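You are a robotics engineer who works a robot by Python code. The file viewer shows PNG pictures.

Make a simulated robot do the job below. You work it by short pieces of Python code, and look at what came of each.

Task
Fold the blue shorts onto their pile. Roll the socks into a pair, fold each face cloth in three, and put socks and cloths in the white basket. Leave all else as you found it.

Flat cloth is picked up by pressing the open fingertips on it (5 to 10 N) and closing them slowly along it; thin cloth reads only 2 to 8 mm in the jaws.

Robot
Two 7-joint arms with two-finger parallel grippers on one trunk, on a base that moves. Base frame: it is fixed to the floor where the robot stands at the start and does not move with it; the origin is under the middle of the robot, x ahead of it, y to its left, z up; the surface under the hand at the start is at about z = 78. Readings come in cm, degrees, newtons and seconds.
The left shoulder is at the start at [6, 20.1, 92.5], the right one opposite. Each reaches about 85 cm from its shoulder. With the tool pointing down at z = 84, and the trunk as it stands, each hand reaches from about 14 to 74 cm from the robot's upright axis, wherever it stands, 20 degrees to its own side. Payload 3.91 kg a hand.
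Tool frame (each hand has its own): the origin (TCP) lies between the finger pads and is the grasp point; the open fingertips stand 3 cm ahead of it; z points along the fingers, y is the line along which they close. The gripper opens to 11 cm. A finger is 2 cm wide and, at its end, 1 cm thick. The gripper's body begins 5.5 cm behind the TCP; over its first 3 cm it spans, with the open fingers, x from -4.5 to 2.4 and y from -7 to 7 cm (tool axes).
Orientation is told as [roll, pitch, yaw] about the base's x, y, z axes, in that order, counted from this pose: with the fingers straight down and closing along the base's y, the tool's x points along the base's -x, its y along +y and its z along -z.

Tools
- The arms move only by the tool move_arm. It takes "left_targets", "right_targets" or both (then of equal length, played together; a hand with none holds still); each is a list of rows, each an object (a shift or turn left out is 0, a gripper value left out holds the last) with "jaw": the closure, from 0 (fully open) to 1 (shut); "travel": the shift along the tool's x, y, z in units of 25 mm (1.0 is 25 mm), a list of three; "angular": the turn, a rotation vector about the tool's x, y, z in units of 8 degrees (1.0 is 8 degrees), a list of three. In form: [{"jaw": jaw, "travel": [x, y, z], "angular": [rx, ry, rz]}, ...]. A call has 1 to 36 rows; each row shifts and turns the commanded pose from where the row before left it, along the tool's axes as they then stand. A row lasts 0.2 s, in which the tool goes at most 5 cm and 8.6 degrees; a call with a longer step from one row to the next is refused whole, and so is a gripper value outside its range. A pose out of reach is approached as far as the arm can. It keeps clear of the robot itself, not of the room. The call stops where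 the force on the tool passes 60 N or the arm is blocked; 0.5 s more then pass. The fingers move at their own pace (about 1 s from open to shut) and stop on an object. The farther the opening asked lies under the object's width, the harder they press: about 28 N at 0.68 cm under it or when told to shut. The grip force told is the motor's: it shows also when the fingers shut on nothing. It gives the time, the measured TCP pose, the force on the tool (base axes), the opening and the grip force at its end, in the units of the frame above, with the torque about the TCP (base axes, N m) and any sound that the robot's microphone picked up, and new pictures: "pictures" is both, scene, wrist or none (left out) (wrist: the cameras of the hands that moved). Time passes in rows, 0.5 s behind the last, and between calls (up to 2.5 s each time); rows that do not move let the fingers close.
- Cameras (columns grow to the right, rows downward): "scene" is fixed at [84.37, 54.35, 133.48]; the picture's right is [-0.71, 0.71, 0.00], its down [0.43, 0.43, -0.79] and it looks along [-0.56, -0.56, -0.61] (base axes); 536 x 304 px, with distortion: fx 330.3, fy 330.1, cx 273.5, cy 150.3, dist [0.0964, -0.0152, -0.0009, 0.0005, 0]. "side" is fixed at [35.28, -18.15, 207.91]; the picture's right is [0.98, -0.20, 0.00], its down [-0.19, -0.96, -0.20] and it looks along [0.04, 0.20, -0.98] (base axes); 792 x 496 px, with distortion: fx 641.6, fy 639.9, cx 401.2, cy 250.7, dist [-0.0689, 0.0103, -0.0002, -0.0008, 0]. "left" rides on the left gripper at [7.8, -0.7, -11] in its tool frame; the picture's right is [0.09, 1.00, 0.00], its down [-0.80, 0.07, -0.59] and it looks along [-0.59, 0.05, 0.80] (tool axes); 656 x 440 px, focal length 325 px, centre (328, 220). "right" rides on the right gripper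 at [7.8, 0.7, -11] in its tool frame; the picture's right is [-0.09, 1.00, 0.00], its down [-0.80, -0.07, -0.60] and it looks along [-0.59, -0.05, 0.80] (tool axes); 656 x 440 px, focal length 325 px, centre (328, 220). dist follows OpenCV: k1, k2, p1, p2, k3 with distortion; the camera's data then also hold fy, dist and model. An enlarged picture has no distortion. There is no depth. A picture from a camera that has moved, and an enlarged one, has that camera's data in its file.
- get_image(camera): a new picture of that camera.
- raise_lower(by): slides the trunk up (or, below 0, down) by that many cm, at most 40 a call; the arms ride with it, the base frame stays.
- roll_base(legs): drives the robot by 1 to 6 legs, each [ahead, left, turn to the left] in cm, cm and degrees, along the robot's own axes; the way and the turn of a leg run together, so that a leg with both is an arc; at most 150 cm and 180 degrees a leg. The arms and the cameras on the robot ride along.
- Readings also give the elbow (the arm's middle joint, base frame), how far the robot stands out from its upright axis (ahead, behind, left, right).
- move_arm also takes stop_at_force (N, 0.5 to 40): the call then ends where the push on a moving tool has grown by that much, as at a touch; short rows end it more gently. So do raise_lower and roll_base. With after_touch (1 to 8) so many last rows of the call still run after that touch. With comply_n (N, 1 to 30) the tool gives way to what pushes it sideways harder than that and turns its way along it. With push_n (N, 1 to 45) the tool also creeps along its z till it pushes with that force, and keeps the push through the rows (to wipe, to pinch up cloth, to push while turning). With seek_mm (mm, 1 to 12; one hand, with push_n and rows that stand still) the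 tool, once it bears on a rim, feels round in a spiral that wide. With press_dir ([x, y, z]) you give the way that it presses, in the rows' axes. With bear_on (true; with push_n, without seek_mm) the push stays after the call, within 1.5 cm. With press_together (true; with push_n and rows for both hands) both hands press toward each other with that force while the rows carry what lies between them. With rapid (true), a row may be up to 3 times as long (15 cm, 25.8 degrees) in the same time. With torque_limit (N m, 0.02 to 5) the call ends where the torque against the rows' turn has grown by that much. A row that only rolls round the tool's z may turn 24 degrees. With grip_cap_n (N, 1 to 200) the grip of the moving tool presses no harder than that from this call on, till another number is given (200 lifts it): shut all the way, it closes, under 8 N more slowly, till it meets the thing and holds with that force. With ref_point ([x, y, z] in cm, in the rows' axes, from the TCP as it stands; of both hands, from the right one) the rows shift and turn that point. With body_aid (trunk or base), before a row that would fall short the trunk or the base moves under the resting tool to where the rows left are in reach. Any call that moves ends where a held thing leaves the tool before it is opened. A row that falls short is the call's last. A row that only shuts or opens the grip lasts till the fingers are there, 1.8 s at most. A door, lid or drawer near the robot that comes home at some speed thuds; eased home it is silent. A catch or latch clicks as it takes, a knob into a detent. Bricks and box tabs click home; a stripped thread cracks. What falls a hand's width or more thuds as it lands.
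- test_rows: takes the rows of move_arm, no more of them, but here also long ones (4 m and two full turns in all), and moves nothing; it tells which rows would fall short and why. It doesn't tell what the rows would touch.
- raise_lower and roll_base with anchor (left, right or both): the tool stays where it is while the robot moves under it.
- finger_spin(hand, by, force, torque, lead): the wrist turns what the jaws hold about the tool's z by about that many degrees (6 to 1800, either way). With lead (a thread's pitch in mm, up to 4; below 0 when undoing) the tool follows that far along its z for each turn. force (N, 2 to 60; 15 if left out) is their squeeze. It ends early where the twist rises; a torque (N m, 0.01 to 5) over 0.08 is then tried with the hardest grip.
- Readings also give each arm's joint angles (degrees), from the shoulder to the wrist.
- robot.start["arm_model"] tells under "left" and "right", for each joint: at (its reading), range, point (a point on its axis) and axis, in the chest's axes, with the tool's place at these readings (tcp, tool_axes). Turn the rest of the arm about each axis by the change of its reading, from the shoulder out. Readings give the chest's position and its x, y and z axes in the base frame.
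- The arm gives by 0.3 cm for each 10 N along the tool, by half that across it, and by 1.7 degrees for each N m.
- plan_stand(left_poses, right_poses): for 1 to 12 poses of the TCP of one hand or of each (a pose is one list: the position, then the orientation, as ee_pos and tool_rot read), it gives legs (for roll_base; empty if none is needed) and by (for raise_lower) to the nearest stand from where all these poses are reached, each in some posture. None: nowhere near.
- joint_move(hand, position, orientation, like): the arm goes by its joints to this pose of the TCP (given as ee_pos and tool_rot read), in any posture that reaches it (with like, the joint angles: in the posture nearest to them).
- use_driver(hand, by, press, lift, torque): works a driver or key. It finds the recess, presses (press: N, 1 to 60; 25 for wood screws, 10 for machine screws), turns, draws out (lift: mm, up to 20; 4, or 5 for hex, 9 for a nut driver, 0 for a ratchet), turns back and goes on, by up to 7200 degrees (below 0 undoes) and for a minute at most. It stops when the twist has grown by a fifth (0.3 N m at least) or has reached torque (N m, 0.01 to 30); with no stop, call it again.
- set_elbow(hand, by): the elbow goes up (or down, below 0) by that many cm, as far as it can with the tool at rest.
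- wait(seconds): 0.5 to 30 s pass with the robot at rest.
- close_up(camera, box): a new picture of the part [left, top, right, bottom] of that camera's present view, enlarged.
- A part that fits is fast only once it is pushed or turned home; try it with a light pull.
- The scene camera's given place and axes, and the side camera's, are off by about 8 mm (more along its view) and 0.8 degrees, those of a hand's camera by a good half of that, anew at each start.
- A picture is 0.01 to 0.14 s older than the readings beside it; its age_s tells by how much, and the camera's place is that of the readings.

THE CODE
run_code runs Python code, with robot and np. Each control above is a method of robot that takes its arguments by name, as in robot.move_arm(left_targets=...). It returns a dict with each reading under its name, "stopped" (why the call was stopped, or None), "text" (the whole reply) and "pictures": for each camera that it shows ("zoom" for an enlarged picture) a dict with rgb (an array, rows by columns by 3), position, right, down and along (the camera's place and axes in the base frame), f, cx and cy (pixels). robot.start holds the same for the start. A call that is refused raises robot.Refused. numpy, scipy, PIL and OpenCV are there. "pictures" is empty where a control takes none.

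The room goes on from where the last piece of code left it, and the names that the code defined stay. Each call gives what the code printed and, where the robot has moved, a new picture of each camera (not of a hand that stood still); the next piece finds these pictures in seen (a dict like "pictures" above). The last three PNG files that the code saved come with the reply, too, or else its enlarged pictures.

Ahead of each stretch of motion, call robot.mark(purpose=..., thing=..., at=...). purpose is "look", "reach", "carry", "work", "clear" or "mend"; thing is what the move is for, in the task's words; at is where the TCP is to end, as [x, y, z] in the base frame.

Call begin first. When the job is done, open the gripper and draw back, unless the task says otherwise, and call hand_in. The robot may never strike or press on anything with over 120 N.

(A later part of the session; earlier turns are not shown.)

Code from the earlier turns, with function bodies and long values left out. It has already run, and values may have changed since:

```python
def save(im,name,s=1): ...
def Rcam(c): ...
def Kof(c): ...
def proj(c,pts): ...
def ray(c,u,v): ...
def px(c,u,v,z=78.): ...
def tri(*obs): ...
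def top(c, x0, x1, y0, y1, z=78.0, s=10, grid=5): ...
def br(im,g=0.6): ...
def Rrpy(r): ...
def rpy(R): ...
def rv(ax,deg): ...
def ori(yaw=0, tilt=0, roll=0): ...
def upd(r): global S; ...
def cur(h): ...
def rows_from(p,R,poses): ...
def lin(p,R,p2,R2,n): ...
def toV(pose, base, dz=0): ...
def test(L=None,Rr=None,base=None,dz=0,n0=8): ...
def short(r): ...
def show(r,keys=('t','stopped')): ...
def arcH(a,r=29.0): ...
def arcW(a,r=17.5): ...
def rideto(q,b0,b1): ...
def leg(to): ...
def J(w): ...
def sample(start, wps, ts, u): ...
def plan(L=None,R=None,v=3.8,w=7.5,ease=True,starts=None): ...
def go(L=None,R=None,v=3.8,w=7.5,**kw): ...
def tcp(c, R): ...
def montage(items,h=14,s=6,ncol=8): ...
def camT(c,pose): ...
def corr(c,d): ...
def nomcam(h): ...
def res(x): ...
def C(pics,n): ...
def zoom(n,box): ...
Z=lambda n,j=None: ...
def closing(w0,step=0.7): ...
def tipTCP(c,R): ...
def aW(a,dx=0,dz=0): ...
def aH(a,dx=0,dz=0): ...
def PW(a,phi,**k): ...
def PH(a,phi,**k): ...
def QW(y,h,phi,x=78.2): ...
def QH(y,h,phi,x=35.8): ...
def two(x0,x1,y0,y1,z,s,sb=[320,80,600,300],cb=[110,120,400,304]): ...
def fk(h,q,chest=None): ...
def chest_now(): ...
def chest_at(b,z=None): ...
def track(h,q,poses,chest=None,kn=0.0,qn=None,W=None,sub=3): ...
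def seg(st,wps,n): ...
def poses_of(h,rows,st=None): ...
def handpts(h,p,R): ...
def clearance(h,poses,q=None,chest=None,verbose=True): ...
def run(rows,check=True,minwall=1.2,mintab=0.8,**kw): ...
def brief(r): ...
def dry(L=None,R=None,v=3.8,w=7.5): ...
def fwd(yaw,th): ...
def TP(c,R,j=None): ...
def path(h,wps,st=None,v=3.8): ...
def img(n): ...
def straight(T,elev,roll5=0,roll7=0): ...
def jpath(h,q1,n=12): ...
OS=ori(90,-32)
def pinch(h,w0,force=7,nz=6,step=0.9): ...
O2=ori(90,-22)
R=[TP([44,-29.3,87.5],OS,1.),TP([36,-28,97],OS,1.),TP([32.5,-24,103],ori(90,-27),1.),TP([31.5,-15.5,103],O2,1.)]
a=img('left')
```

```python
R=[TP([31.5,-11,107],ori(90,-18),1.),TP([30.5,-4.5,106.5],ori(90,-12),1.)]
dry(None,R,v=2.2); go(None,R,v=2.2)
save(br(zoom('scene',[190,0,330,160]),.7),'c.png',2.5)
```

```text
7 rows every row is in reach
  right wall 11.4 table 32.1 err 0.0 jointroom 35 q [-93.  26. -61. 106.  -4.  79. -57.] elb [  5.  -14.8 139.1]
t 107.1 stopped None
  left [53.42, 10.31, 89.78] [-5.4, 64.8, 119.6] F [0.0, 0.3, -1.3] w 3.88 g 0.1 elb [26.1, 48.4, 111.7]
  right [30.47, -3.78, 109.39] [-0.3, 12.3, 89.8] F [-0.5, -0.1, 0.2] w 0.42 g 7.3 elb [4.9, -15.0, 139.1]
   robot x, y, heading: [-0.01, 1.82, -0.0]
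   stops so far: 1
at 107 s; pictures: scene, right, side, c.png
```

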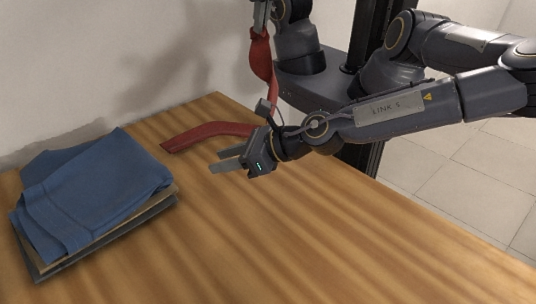

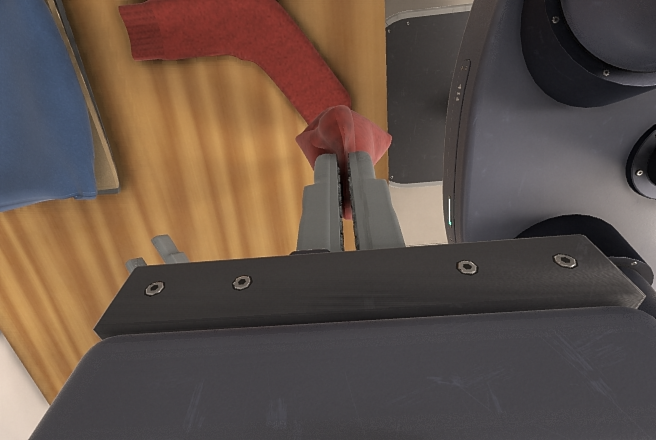

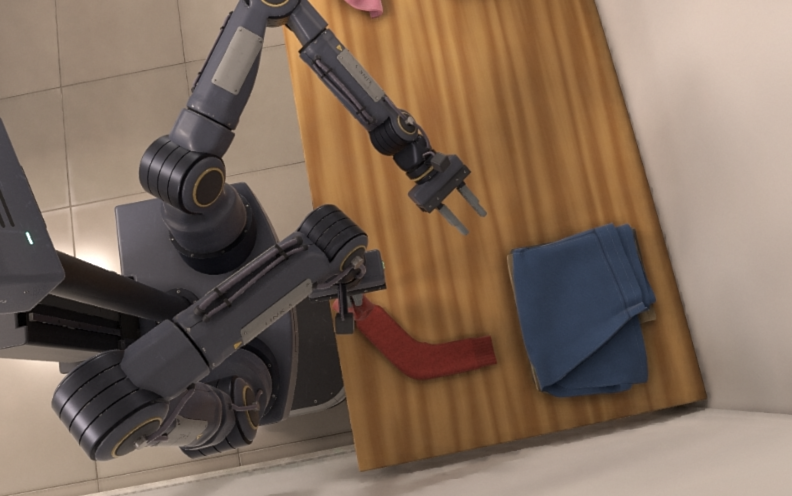

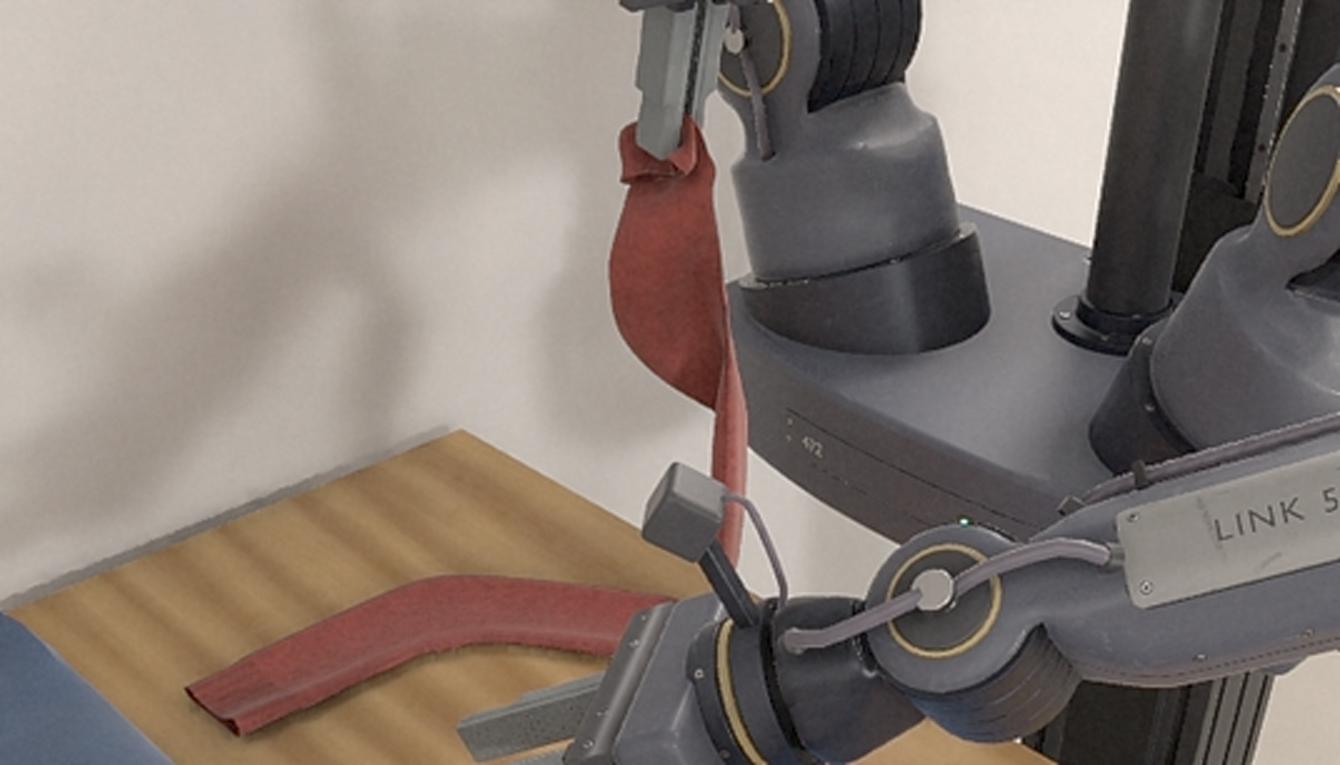

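```python
R=[TP([31.3,-6,103.3],ori(90,-12),1.),TP([37,-13,95],ori(90,-16),1.),TP([43.5,-15.3,87],ori(90,-22),1.),TP([49.3,-15.5,81],ori(90,-24),1.)]
dry(None,R,v=2.4); go(None,R,v=2.4)
save(top(zoom('side',[330,270,530,420]),22,60,-27,5,z=79,s=22,grid=2),'a.png')
save(br(zoom('scene',[130,80,300,190]),.7),'c.png',2.2)
```

```text
16 rows every row is in reach
  right wall 14.6 table 8.9 err 0.0 jointroom 37 q [-44.  67. -46.  92.  -0.  44. -74.] elb [ 28.4  -2.4 125.3]
t 114.0 stopped None
  left [53.41, 10.32, 89.79] [-5.4, 64.8, 119.6] F [-0.1, 0.4, -1.2] w 3.88 g 0.1 elb [26.1, 48.5, 111.7]
  right [49.26, -14.2, 83.63] [0.4, 23.7, 90.0] F [-0.7, -0.2, 0.3] w 0.42 g 6.8 elb [28.2, -2.5, 125.4]
   robot x, y, heading: [-0.01, 1.82, -0.0]
   stops so far: 1
at 114 s; pictures: scene, right, side, a.png, c.png
```

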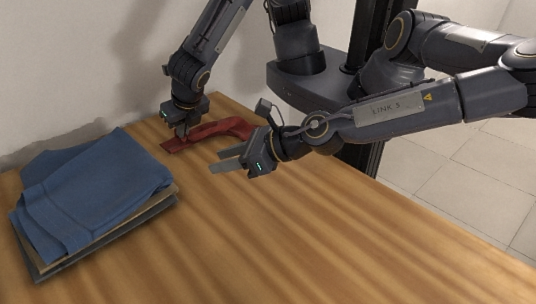

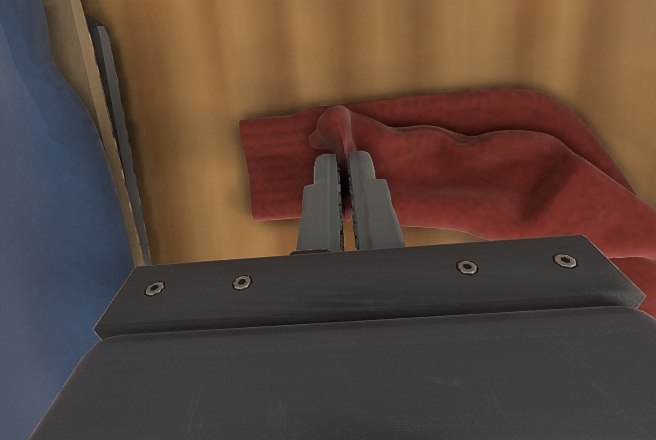

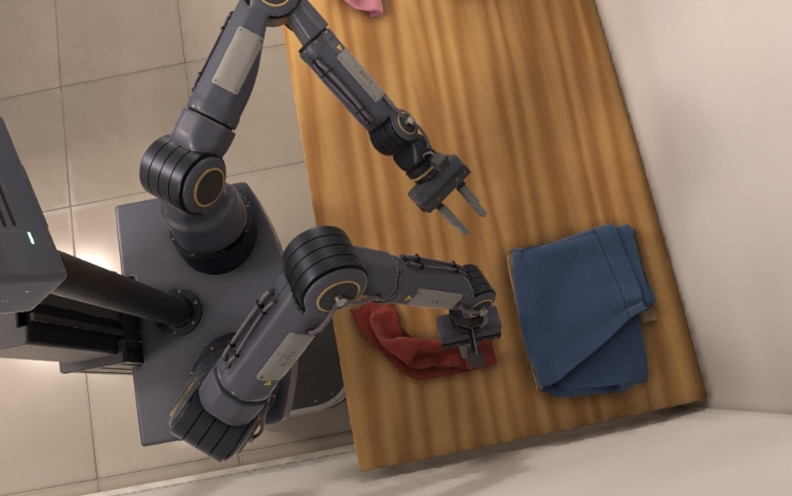

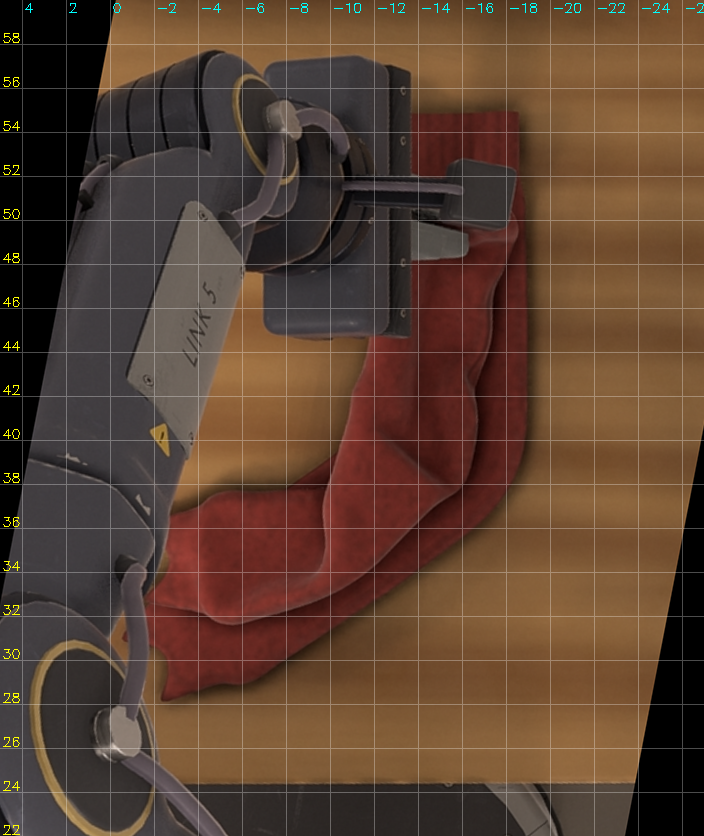

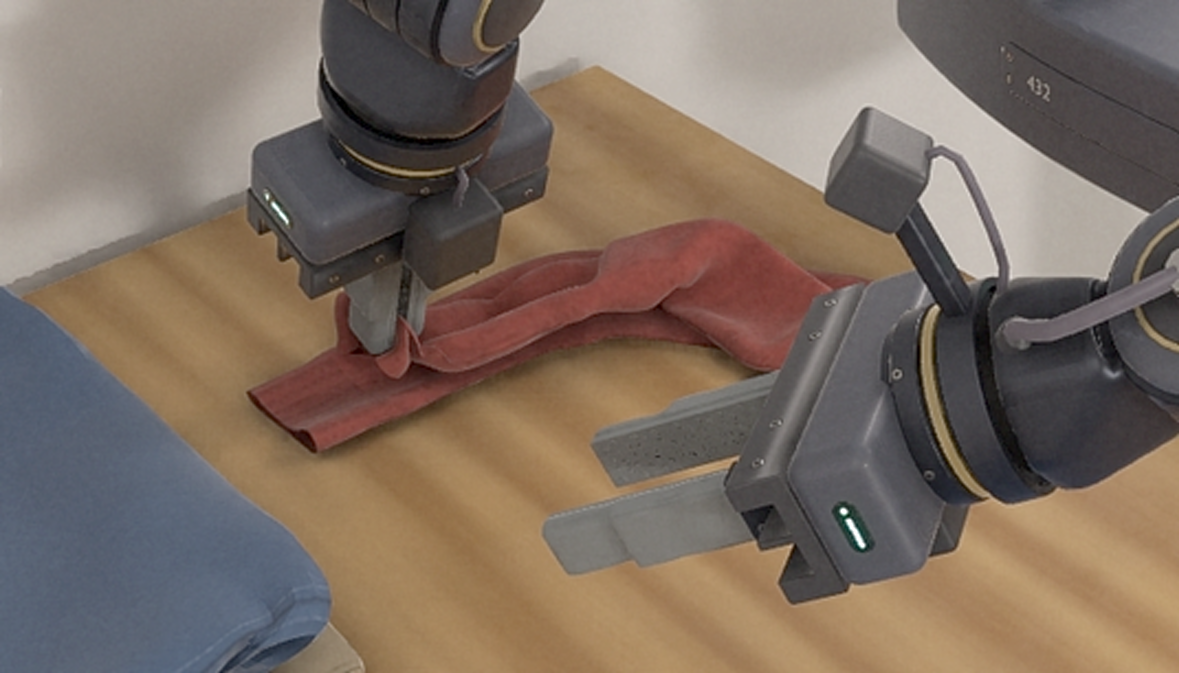

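```python
go(None,[TP([49.6,-15.5,79.9],ori(90,-24),1.)],v=1)
robot.mark(purpose='reach',thing='both socks, cuffs',at=[51,-15.5,81.5])
run({'right':Z(1,J(3))})
go(None,[TP([51,-15.5,81.5],ori(90,-16),J(5.5)),TP([51,-15.5,82.5],ori(90,0),J(5.5))],v=1.5)
save(top(img('right'),40,60,-24,-6,z=79,s=36,grid=2),'a.png')
save(br(zoom('scene',[130,80,300,190]),.7),'c.png',2.2)
```

```text
t 115.1 stopped None
  left [53.43, 10.33, 89.78] [-5.4, 64.8, 119.6] F [0.0, 0.4, -1.2] w 3.88 g 0.1 elb [26.1, 48.5, 111.7]
  right [49.55, -14.33, 82.7] [0.1, 24.1, 90.4] F [-0.4, -0.2, 0.3] w 0.42 g 6.8 elb [28.7, -2.3, 124.7]
   robot x, y, heading: [-0.01, 1.82, -0.0]
   stops so far: 1
t 115.9 stopped None
  left [53.43, 10.33, 89.77] [-5.4, 64.8, 119.6] F [-0.1, 0.3, -1.2] w 3.88 g 0.0 elb [26.1, 48.5, 111.7]
  right [49.58, -14.29, 82.67] [0.1, 24.2, 90.4] F [-0.1, -0.3, 0.1] w 3.01 g 0.2 elb [28.7, -2.2, 124.6]
   robot x, y, heading: [-0.01, 1.82, -0.0]
   stops so far: 1
t 117.3 stopped None
  left [53.43, 10.29, 89.78] [-5.4, 64.8, 119.6] F [-0.1, 0.5, -1.2] w 3.88 g 0.1 elb [26.1, 48.5, 111.7]
  right [50.98, -15.56, 85.58] [-0.1, 0.0, 89.9] F [0.0, -0.3, 0.3] w 5.53 g 0.0 elb [29.7, -14.9, 129.2]
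   robot x, y, heading: [-0.01, 1.82, -0.0]
   stops so far: 1
at 117 s; pictures: scene, right, side, a.png, c.png
```

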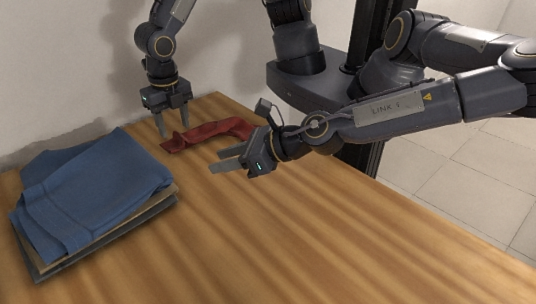

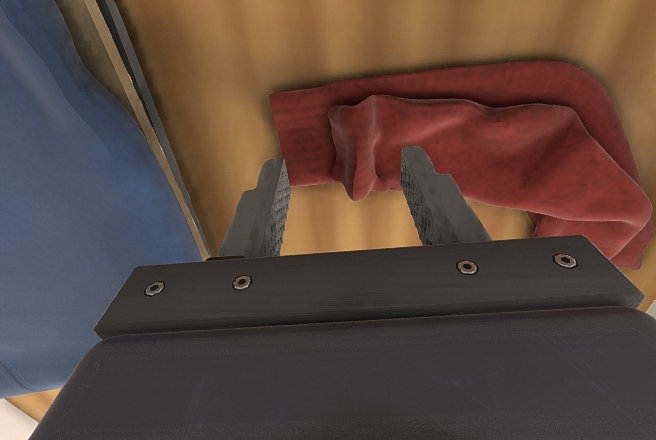

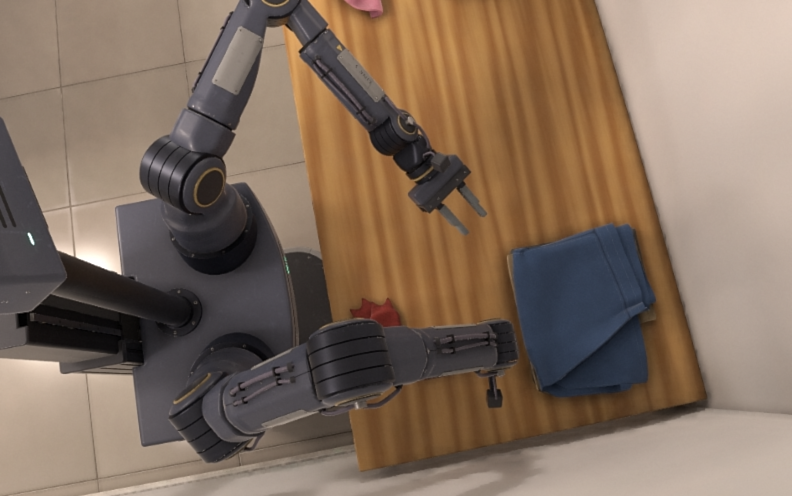

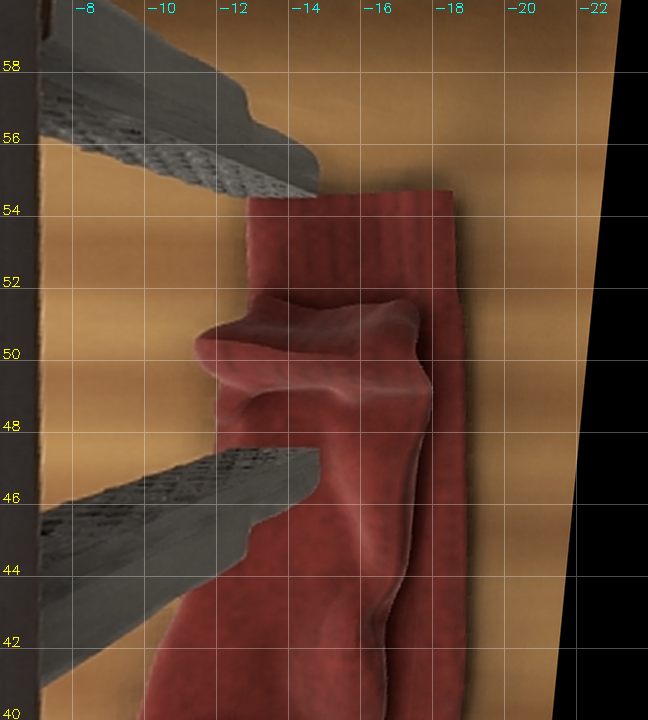

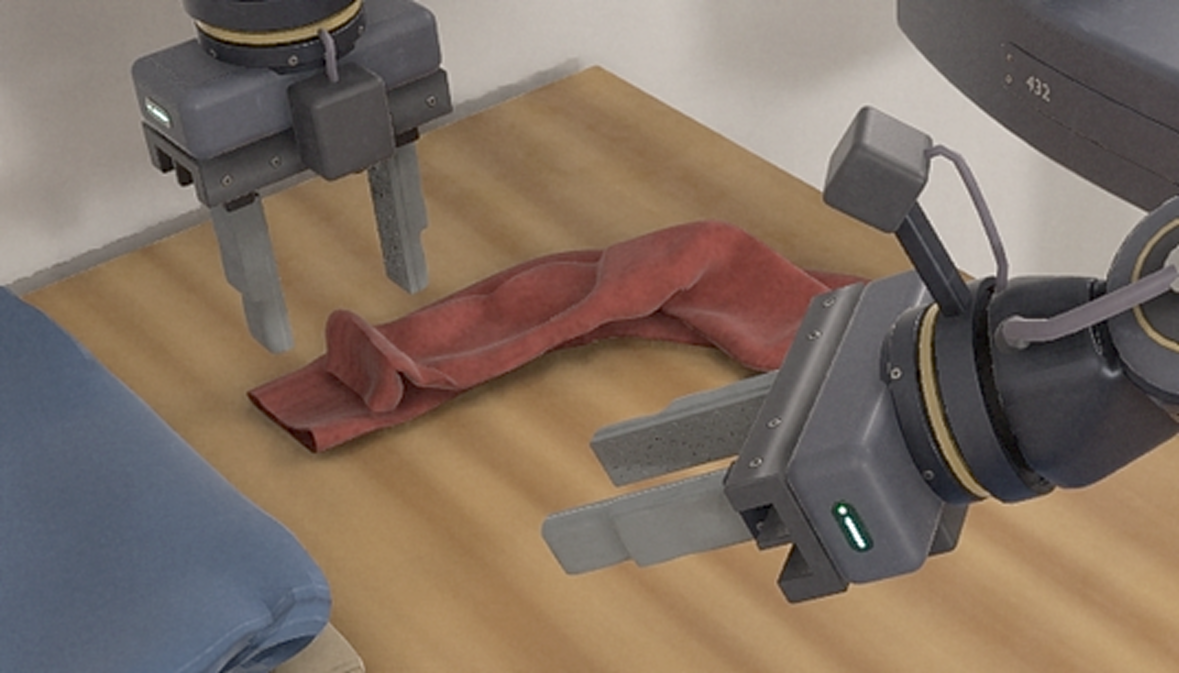

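```python
go(None,[TP([51.1,-15.3,79.0],ori(90,0),J(5.2))],v=1.8)
r=pinch('right',5.2,force=8,nz=4)
save(br(zoom('right',[240,60,460,260]),.7),'b.png',1.5)
```

```text
t 118.7 stopped None
  left [53.43, 10.29, 89.78] [-5.4, 64.8, 119.6] F [-0.2, 0.2, -1.4] w 3.88 g 0.1 elb [26.1, 48.5, 111.7]
  right [51.07, -15.28, 81.92] [-0.2, 0.0, 89.8] F [0.2, 0.0, 0.6] w 5.21 g 0.1 elb [31.5, -14.3, 127.1]
   robot x, y, heading: [-0.01, 1.82, -0.0]
   stops so far: 1
t 126.5 stopped None
  left [53.41, 10.31, 89.79] [-5.4, 64.8, 119.6] F [-0.2, 0.2, -1.4] w 3.88 g 0.0 elb [26.1, 48.5, 111.7]
  right [51.11, -15.23, 81.36] [-0.2, 0.1, 89.9] F [-2.5, -0.3, 10.2] w 0.84 g 6.6 elb [31.9, -14.3, 126.7]
   robot x, y, heading: [-0.01, 1.82, -0.0]
   stops so far: 1
at 127 s; pictures: scene, right, side, b.png
```

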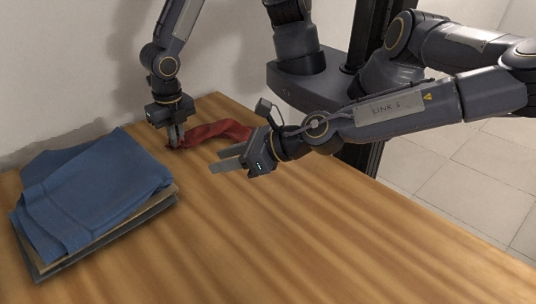

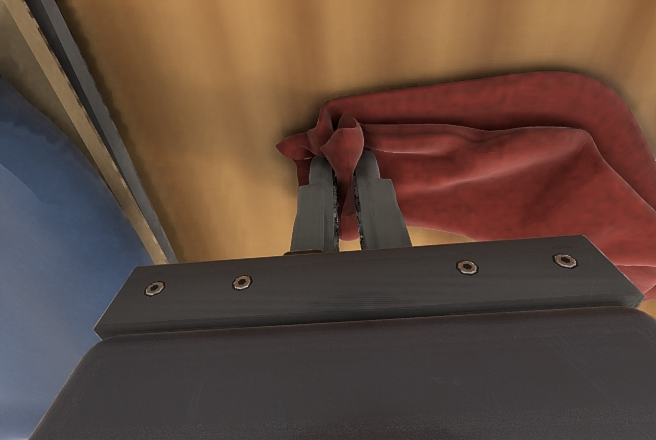

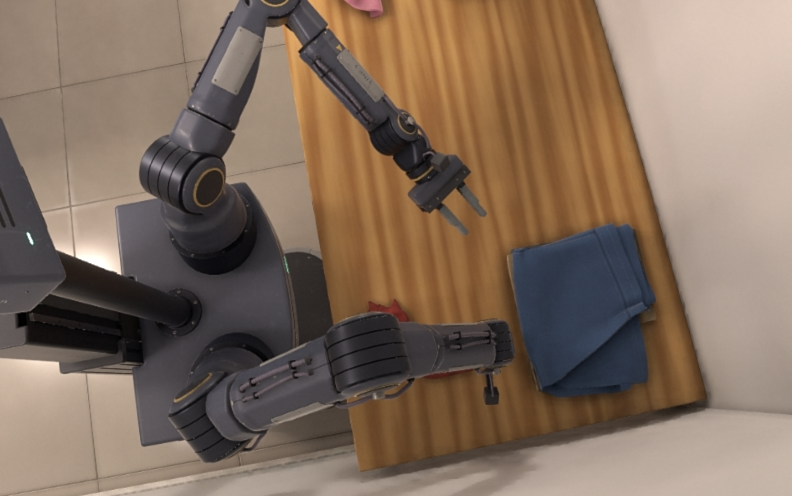

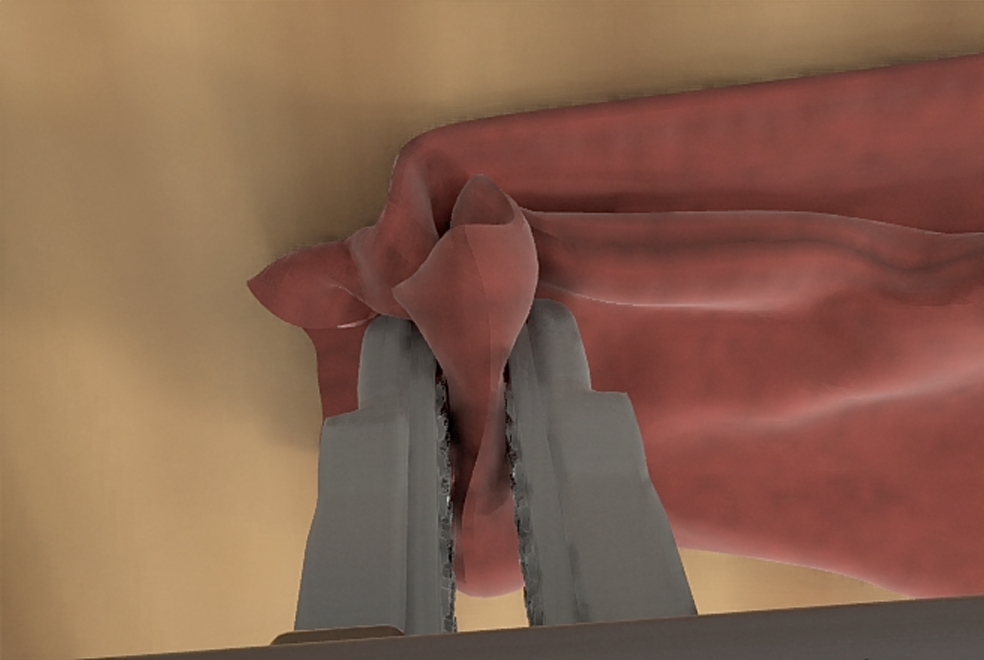

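```python
robot.mark(purpose='work',thing='socks, bring the toes into the left fingers',at=[53,9,118])
R=[TP([45,-14.5,88],ori(92,0),1.),TP([39,-9,99],ori(100,0),1.),TP([38,-5,108],ori(115,0),1.),TP([46,1,115],rv([0,1,0],-15)@ori(140,0),1.)]
pl,Rl=cur('left'); L=[(pl,Rl,J(5)),(pl,Rl,J(7)),(pl,Rl,J(8)),(pl,Rl,J(8))]
dry(L,R,v=3); go(L,R,v=3)
save(br(zoom('scene',[140,0,300,190]),.7),'c.png',2.4)
```

```text
17 rows every row is in reach
  left wall 44.9 table 9.8 err 0.0 jointroom 21 q [  48.   64.   53.  110. -143.    0. -127.] elb [ 26.2  48.4 111.7]
  right wall 9.6 table 10.1 err 0.0 jointroom 38 q [ -61.   28.  -31.   78.  -11.   76. -107.] elb [ 13.5 -15.6 138.3]
t 131.1 stopped None
  left [53.45, 10.18, 89.81] [-4.8, 64.8, 120.0] F [-0.1, 0.3, -1.3] w 7.88 g 0.0 elb [26.2, 48.3, 111.8]
  right [45.23, 0.87, 117.64] [-9.9, 11.2, 139.1] F [-0.2, -0.2, -0.3] w 0.73 g 3.4 elb [13.5, -16.3, 138.3]
   robot x, y, heading: [-0.01, 1.82, -0.0]
   stops so far: 1
at 132 s; pictures: scene, right, left, side, c.png
```

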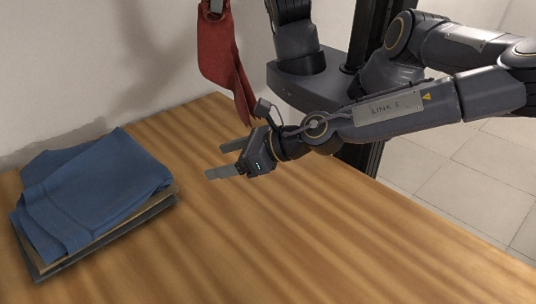

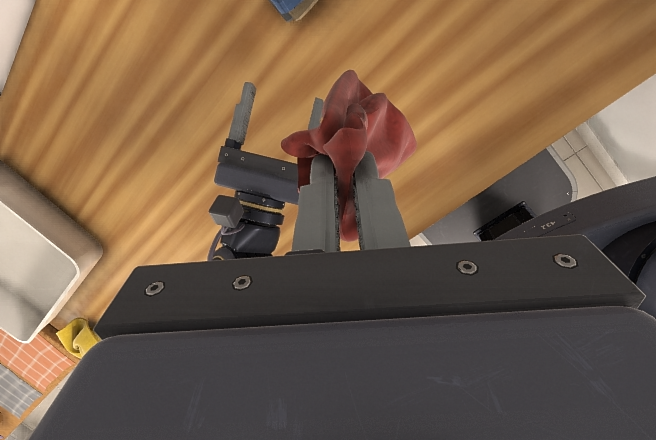

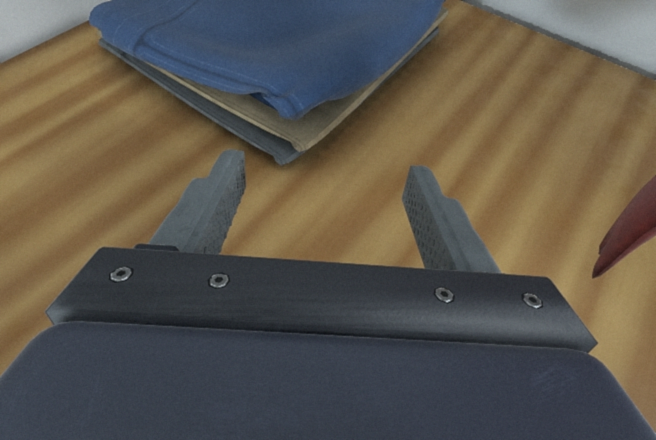

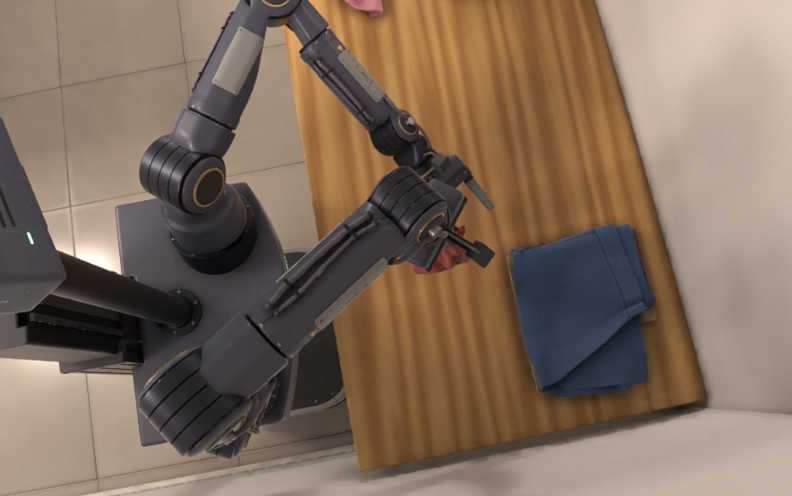

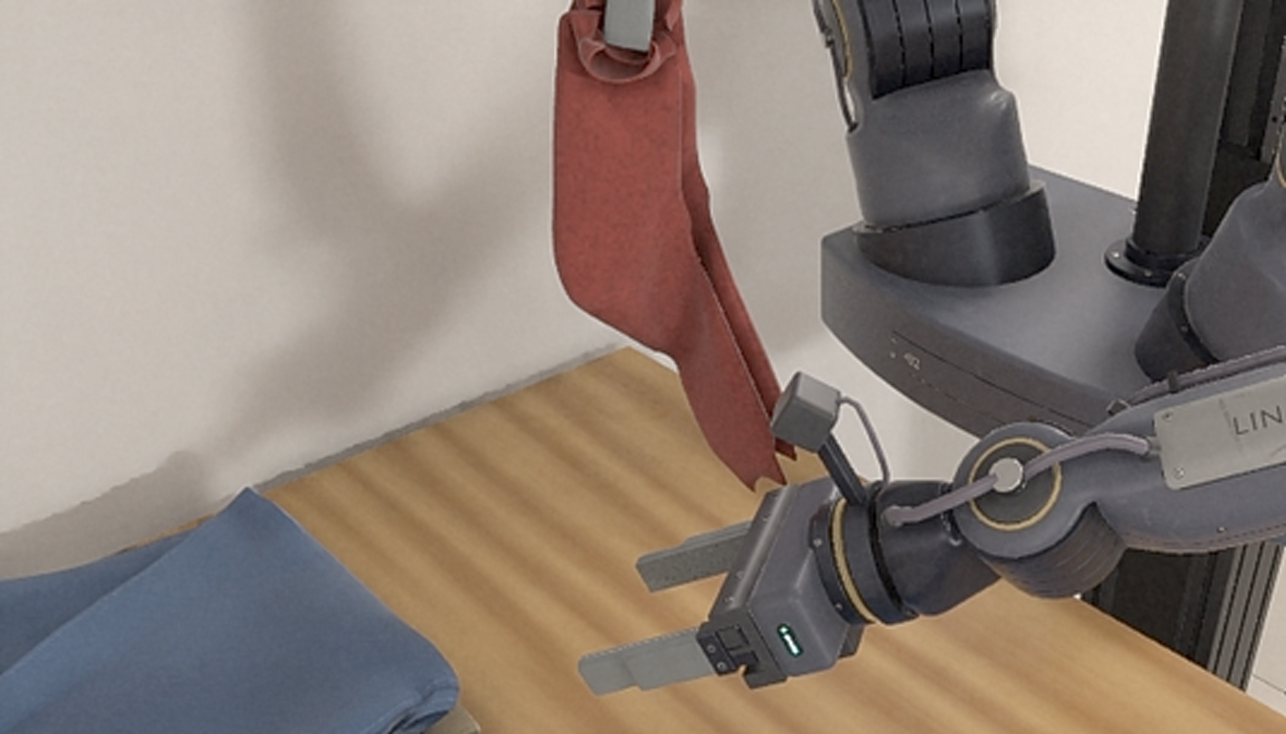

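```python
zs=zoom('scene',[220,80,280,140]); zl=zoom('left',[560,150,656,300])
save(br(zs,.7),'a.png',2); save(br(zl,.6),'b.png',1.5)
print(zs['rgb'].shape,zl['rgb'].shape)
```

```text
(306, 536, 3) (440, 656, 3)
at 135 s; pictures: a.png, b.png
```

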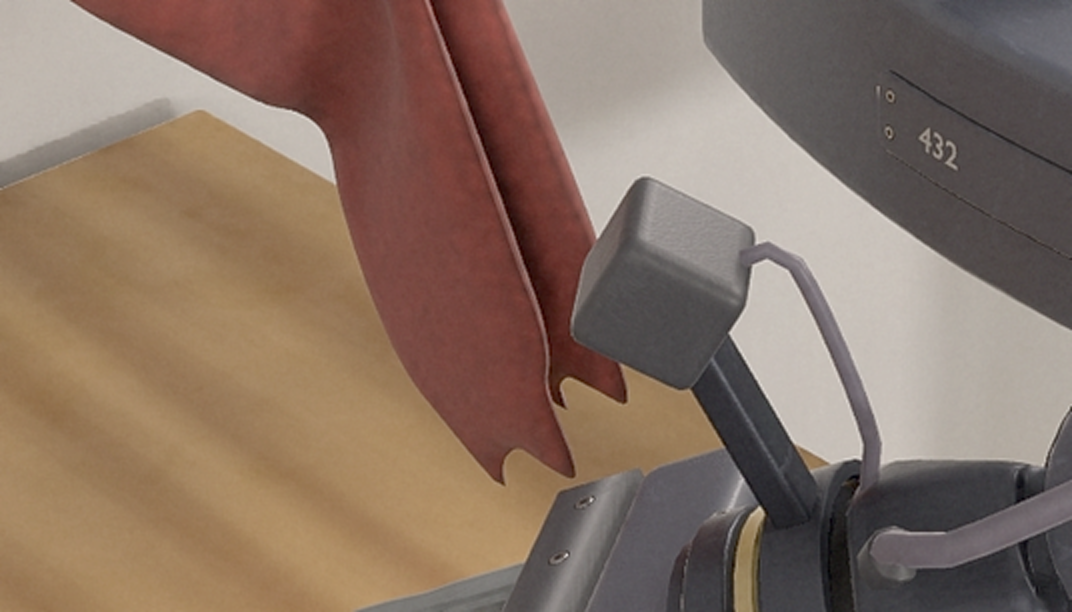

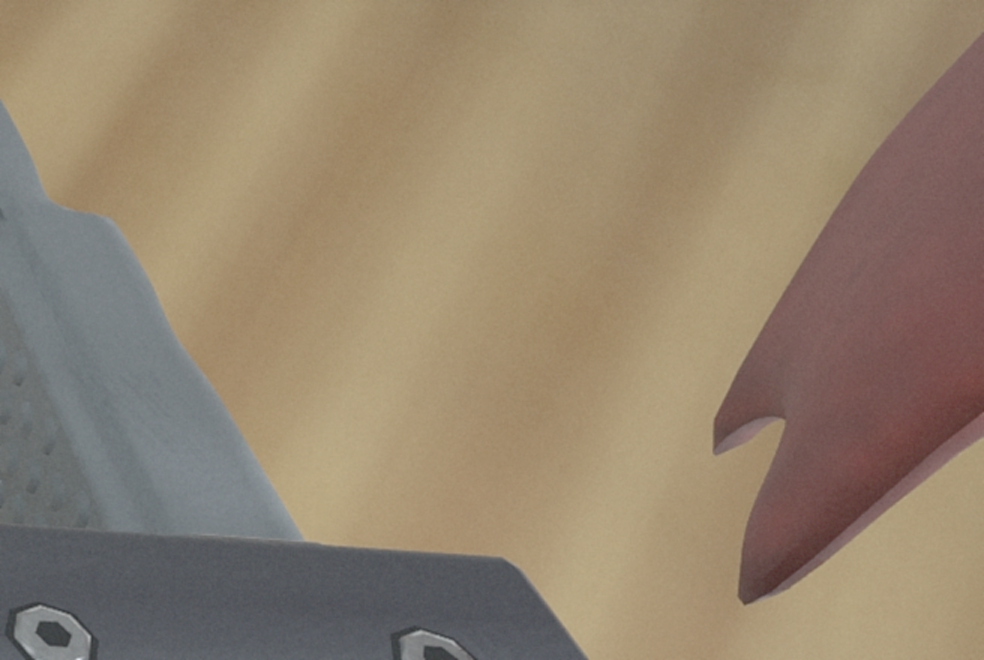

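```python
t1=tri((zs,503/2,484/2),(zl,715/1.5,454/1.5)); t2=tri((zs,574/2,477/2),(zl,745/1.5,603/1.5)); print(t1,t2)
pB,RB=cur('left'); print('B',pB,np.round(RB,2))
for t in(t1,t2): print(np.round(RB.T@(t[0]-pB),1))
pA,RA=cur('right'); print('A tip',pA+3*RA[:,2],np.round(RA,2))
# rear sock toes if they hang at the same height
print(px(zs,564/2,408/2,t1[0][2]),px(zs,626/2,403/2,t2[0][2]),px(zs,564/2,408/2,t1[0][2]+1),px(zs,626/2,403/2,t2[0][2]+1))
```

```text
(array([44.01,  5.54, 90.35]), [0.05, 0.05]) (array([44.49,  8.4 , 92.19]), [0.04, 0.04])
B [53.45 10.18 89.81] [[ 0.21 -0.83  0.52]
 [-0.37 -0.56 -0.74]
 [ 0.9  -0.04 -0.42]]
[ 0.2 10.4 -1.7]
[ 0.9  8.3 -4.4]
A tip [ 46.0015867    0.88402123 114.74095578] [[ 0.74 -0.62  0.26]
 [-0.64 -0.77  0.  ]
 [ 0.19 -0.17 -0.97]]
[40.96  4.09 90.35] [41.71  7.05 92.19] [41.97  5.27 91.35] [42.75  8.22 93.19]
at 135 s; pictures: none, as the robot has not moved
```

```python
aB=RB[:,2]; fB=np.cross([0,0,1],aB); fB/=np.linalg.norm(fB); uB=np.cross(aB,fB); print(aB,fB,uB)
def RA_(ang,lean=0):
    # right hand pointing at the left fingers' axis from 'ang' degrees off 'up' (positive: from the near side); its x (camera) along the axis
    z=-(np.cos(np.radians(ang))*uB-np.sin(np.radians(ang))*fB); x=aB.copy(); y=np.cross(z,x); R=np.array([x,y,z]).T
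    return rv(y,lean)@R if lean else R
print(rpy(RA_(0)),rpy(RA_(40)))
for ang in(20,50,80):
  for d in(6,4,3,2):
    R_=RA_(ang); c=pB+0.5*aB
    ps=lin(*cur('right'),*TP(c-R_[:,2]*14,R_)[:2],6)+lin(*TP(c-R_[:,2]*14,R_)[:2],*TP(c-R_[:,2]*d,R_)[:2],4)
    rows=rows_from(*cur('right'),ps)
    for q in rows: q['jaw']=1.
    lr=[dict(travel=[0,0,0],angular=[0,0,0],jaw=1.) for _ in rows]
    print(ang,d,short(robot.test_rows(right_targets=rows,left_targets=lr)))
for ang in(0,20,40):
  for ax in(0,1.5):
    R_=RA_(ang); c=pB+ax*aB
    ps=lin(*cur('right'),*TP(c-R_[:,2]*14,R_)[:2],6)+lin(*TP(c-R_[:,2]*14,R_)[:2],*TP(c+R_[:,2]*2.5,R_)[:2],5)
    rows=rows_from(*cur('right'),ps)
    for q in rows: q['jaw']=J(8)
    lr=[dict(travel=[0,0,0],angular=[0,0,0],jaw=1.) for _ in rows]
    print('straddle',ang,ax,short(robot.test_rows(right_targets=rows,left_targets=lr)))
```

```text
[ 0.52329399 -0.73901609 -0.42428602] [ 0.81611601  0.5778881  -0.        ] [ 0.24518984 -0.34626662  0.90552823]
[  0.        -25.1054794 125.3021395] [-40.        -25.1054794 125.3021395]
20 6 OK
20 4 OK
20 3 OK
20 2 OK
50 6 OK
50 4 OK
50 3 OK
50 2 OK
80 6 OK
80 4 OK
80 3 OK
80 2 OK
straddle 0 0 OK
straddle 0 1.5 OK
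straddle 20 0 OK
straddle 20 1.5 OK
straddle 40 0 OK
straddle 40 1.5 OK
at 136 s; pictures: scene, side
```

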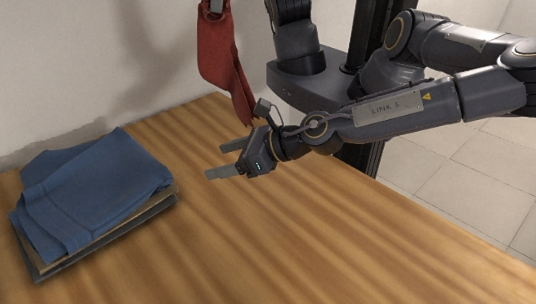

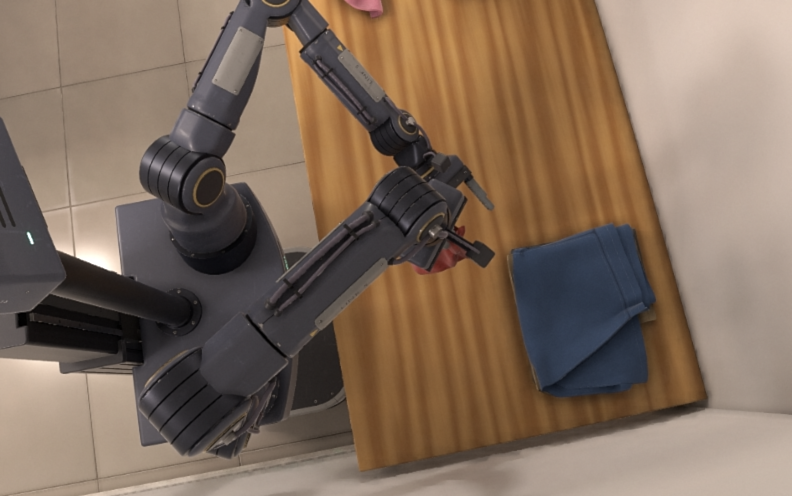

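```python
OA=rv([np.sin(np.radians(45)),-np.cos(np.radians(45)),0],26)@ori(162,0); print(np.round(OA,2))
R=[TP([52,2.5,118],rv([np.sin(np.radians(30)),-np.cos(np.radians(30)),0],22)@ori(152,0),1.),TP([58,6.5,116],OA,1.)]
dry(None,R,v=2); go(None,R,v=2)
save(br(zoom('scene',[140,20,300,200]),.7),'c.png',2.4)
```

```text
[[ 0.92 -0.25  0.31]
 [-0.34 -0.89  0.31]
 [ 0.2  -0.39 -0.9 ]]
9 rows every row is in reach
  right wall 12.8 table 42.0 err 0.0 jointroom 34 q [ -40.   40.  -18.   56.    2.   70. -138.] elb [ 22.6 -14.  134.6]
t 138.1 stopped None
  left [53.45, 10.18, 89.81] [-4.8, 64.8, 120.1] F [0.0, 0.4, -1.2] w 7.88 g 0.0 elb [26.2, 48.4, 111.8]
  right [57.04, 5.57, 118.69] [-23.3, 11.6, 159.6] F [0.1, -0.3, -0.2] w 0.73 g 3.4 elb [22.2, -14.1, 134.8]
   robot x, y, heading: [-0.01, 1.82, -0.0]
   stops so far: 1
at 139 s; pictures: scene, right, side, c.png
```

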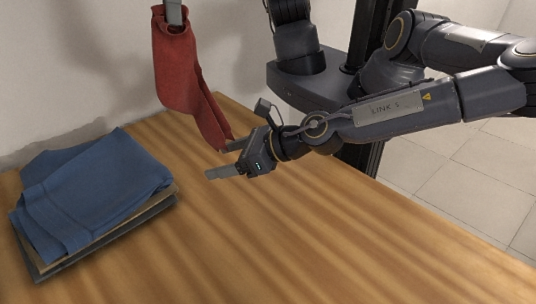

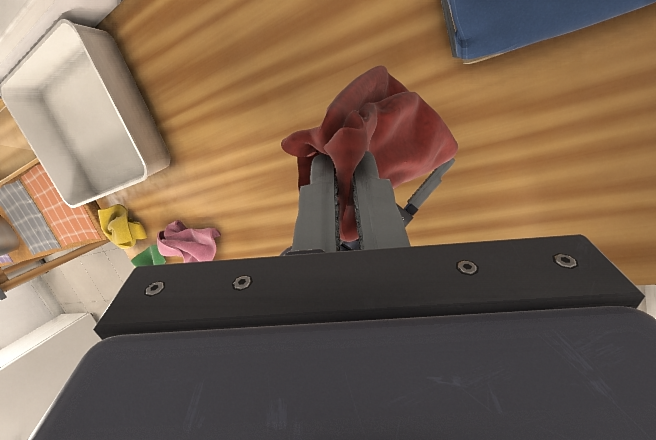

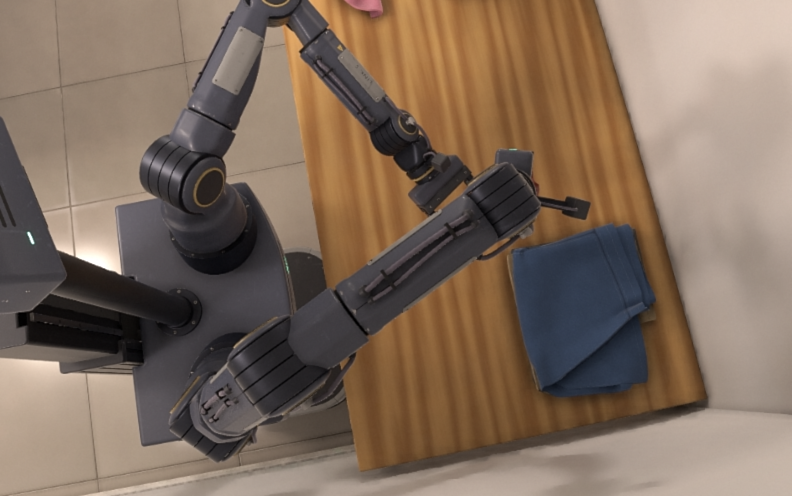

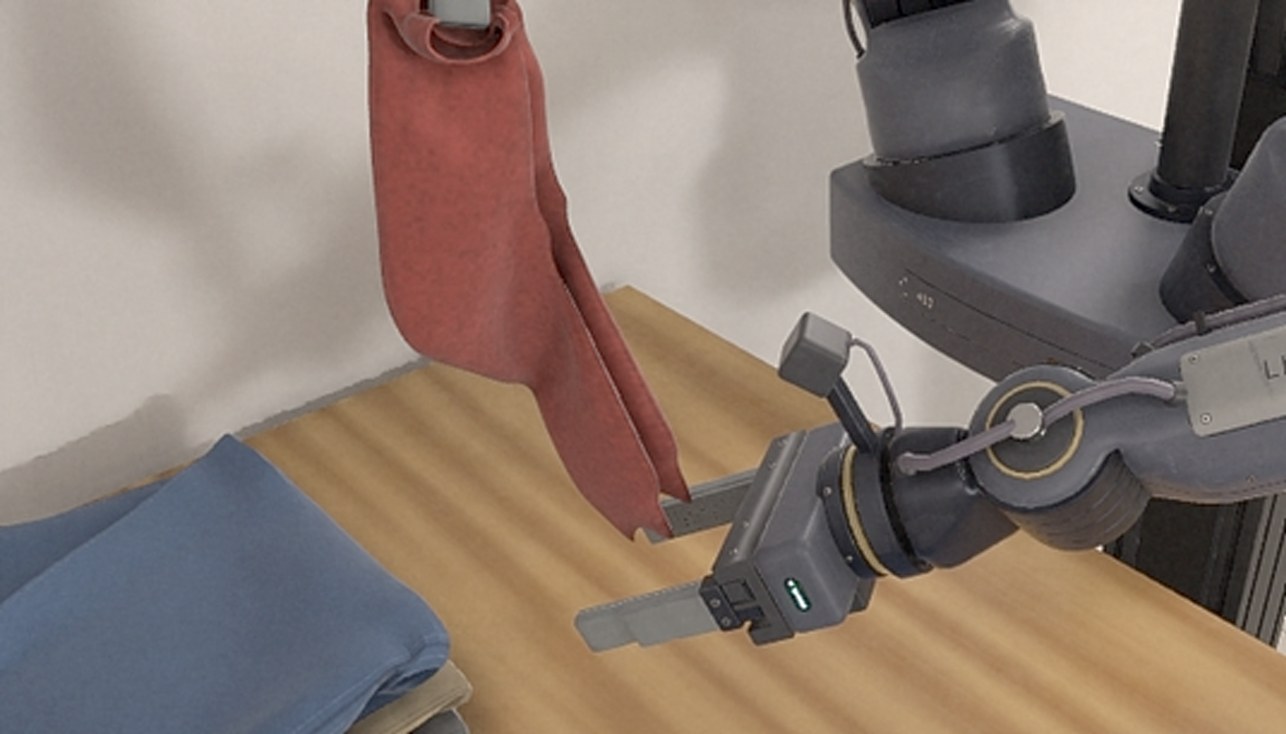

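```python
zs=zoom('scene',[195,110,255,170]); zl=img('left')
save(br(zs,.7),'a.png',2); save(br(zl,.7),'b.png',2)
```

```text
at 142 s; pictures: a.png, b.png
```

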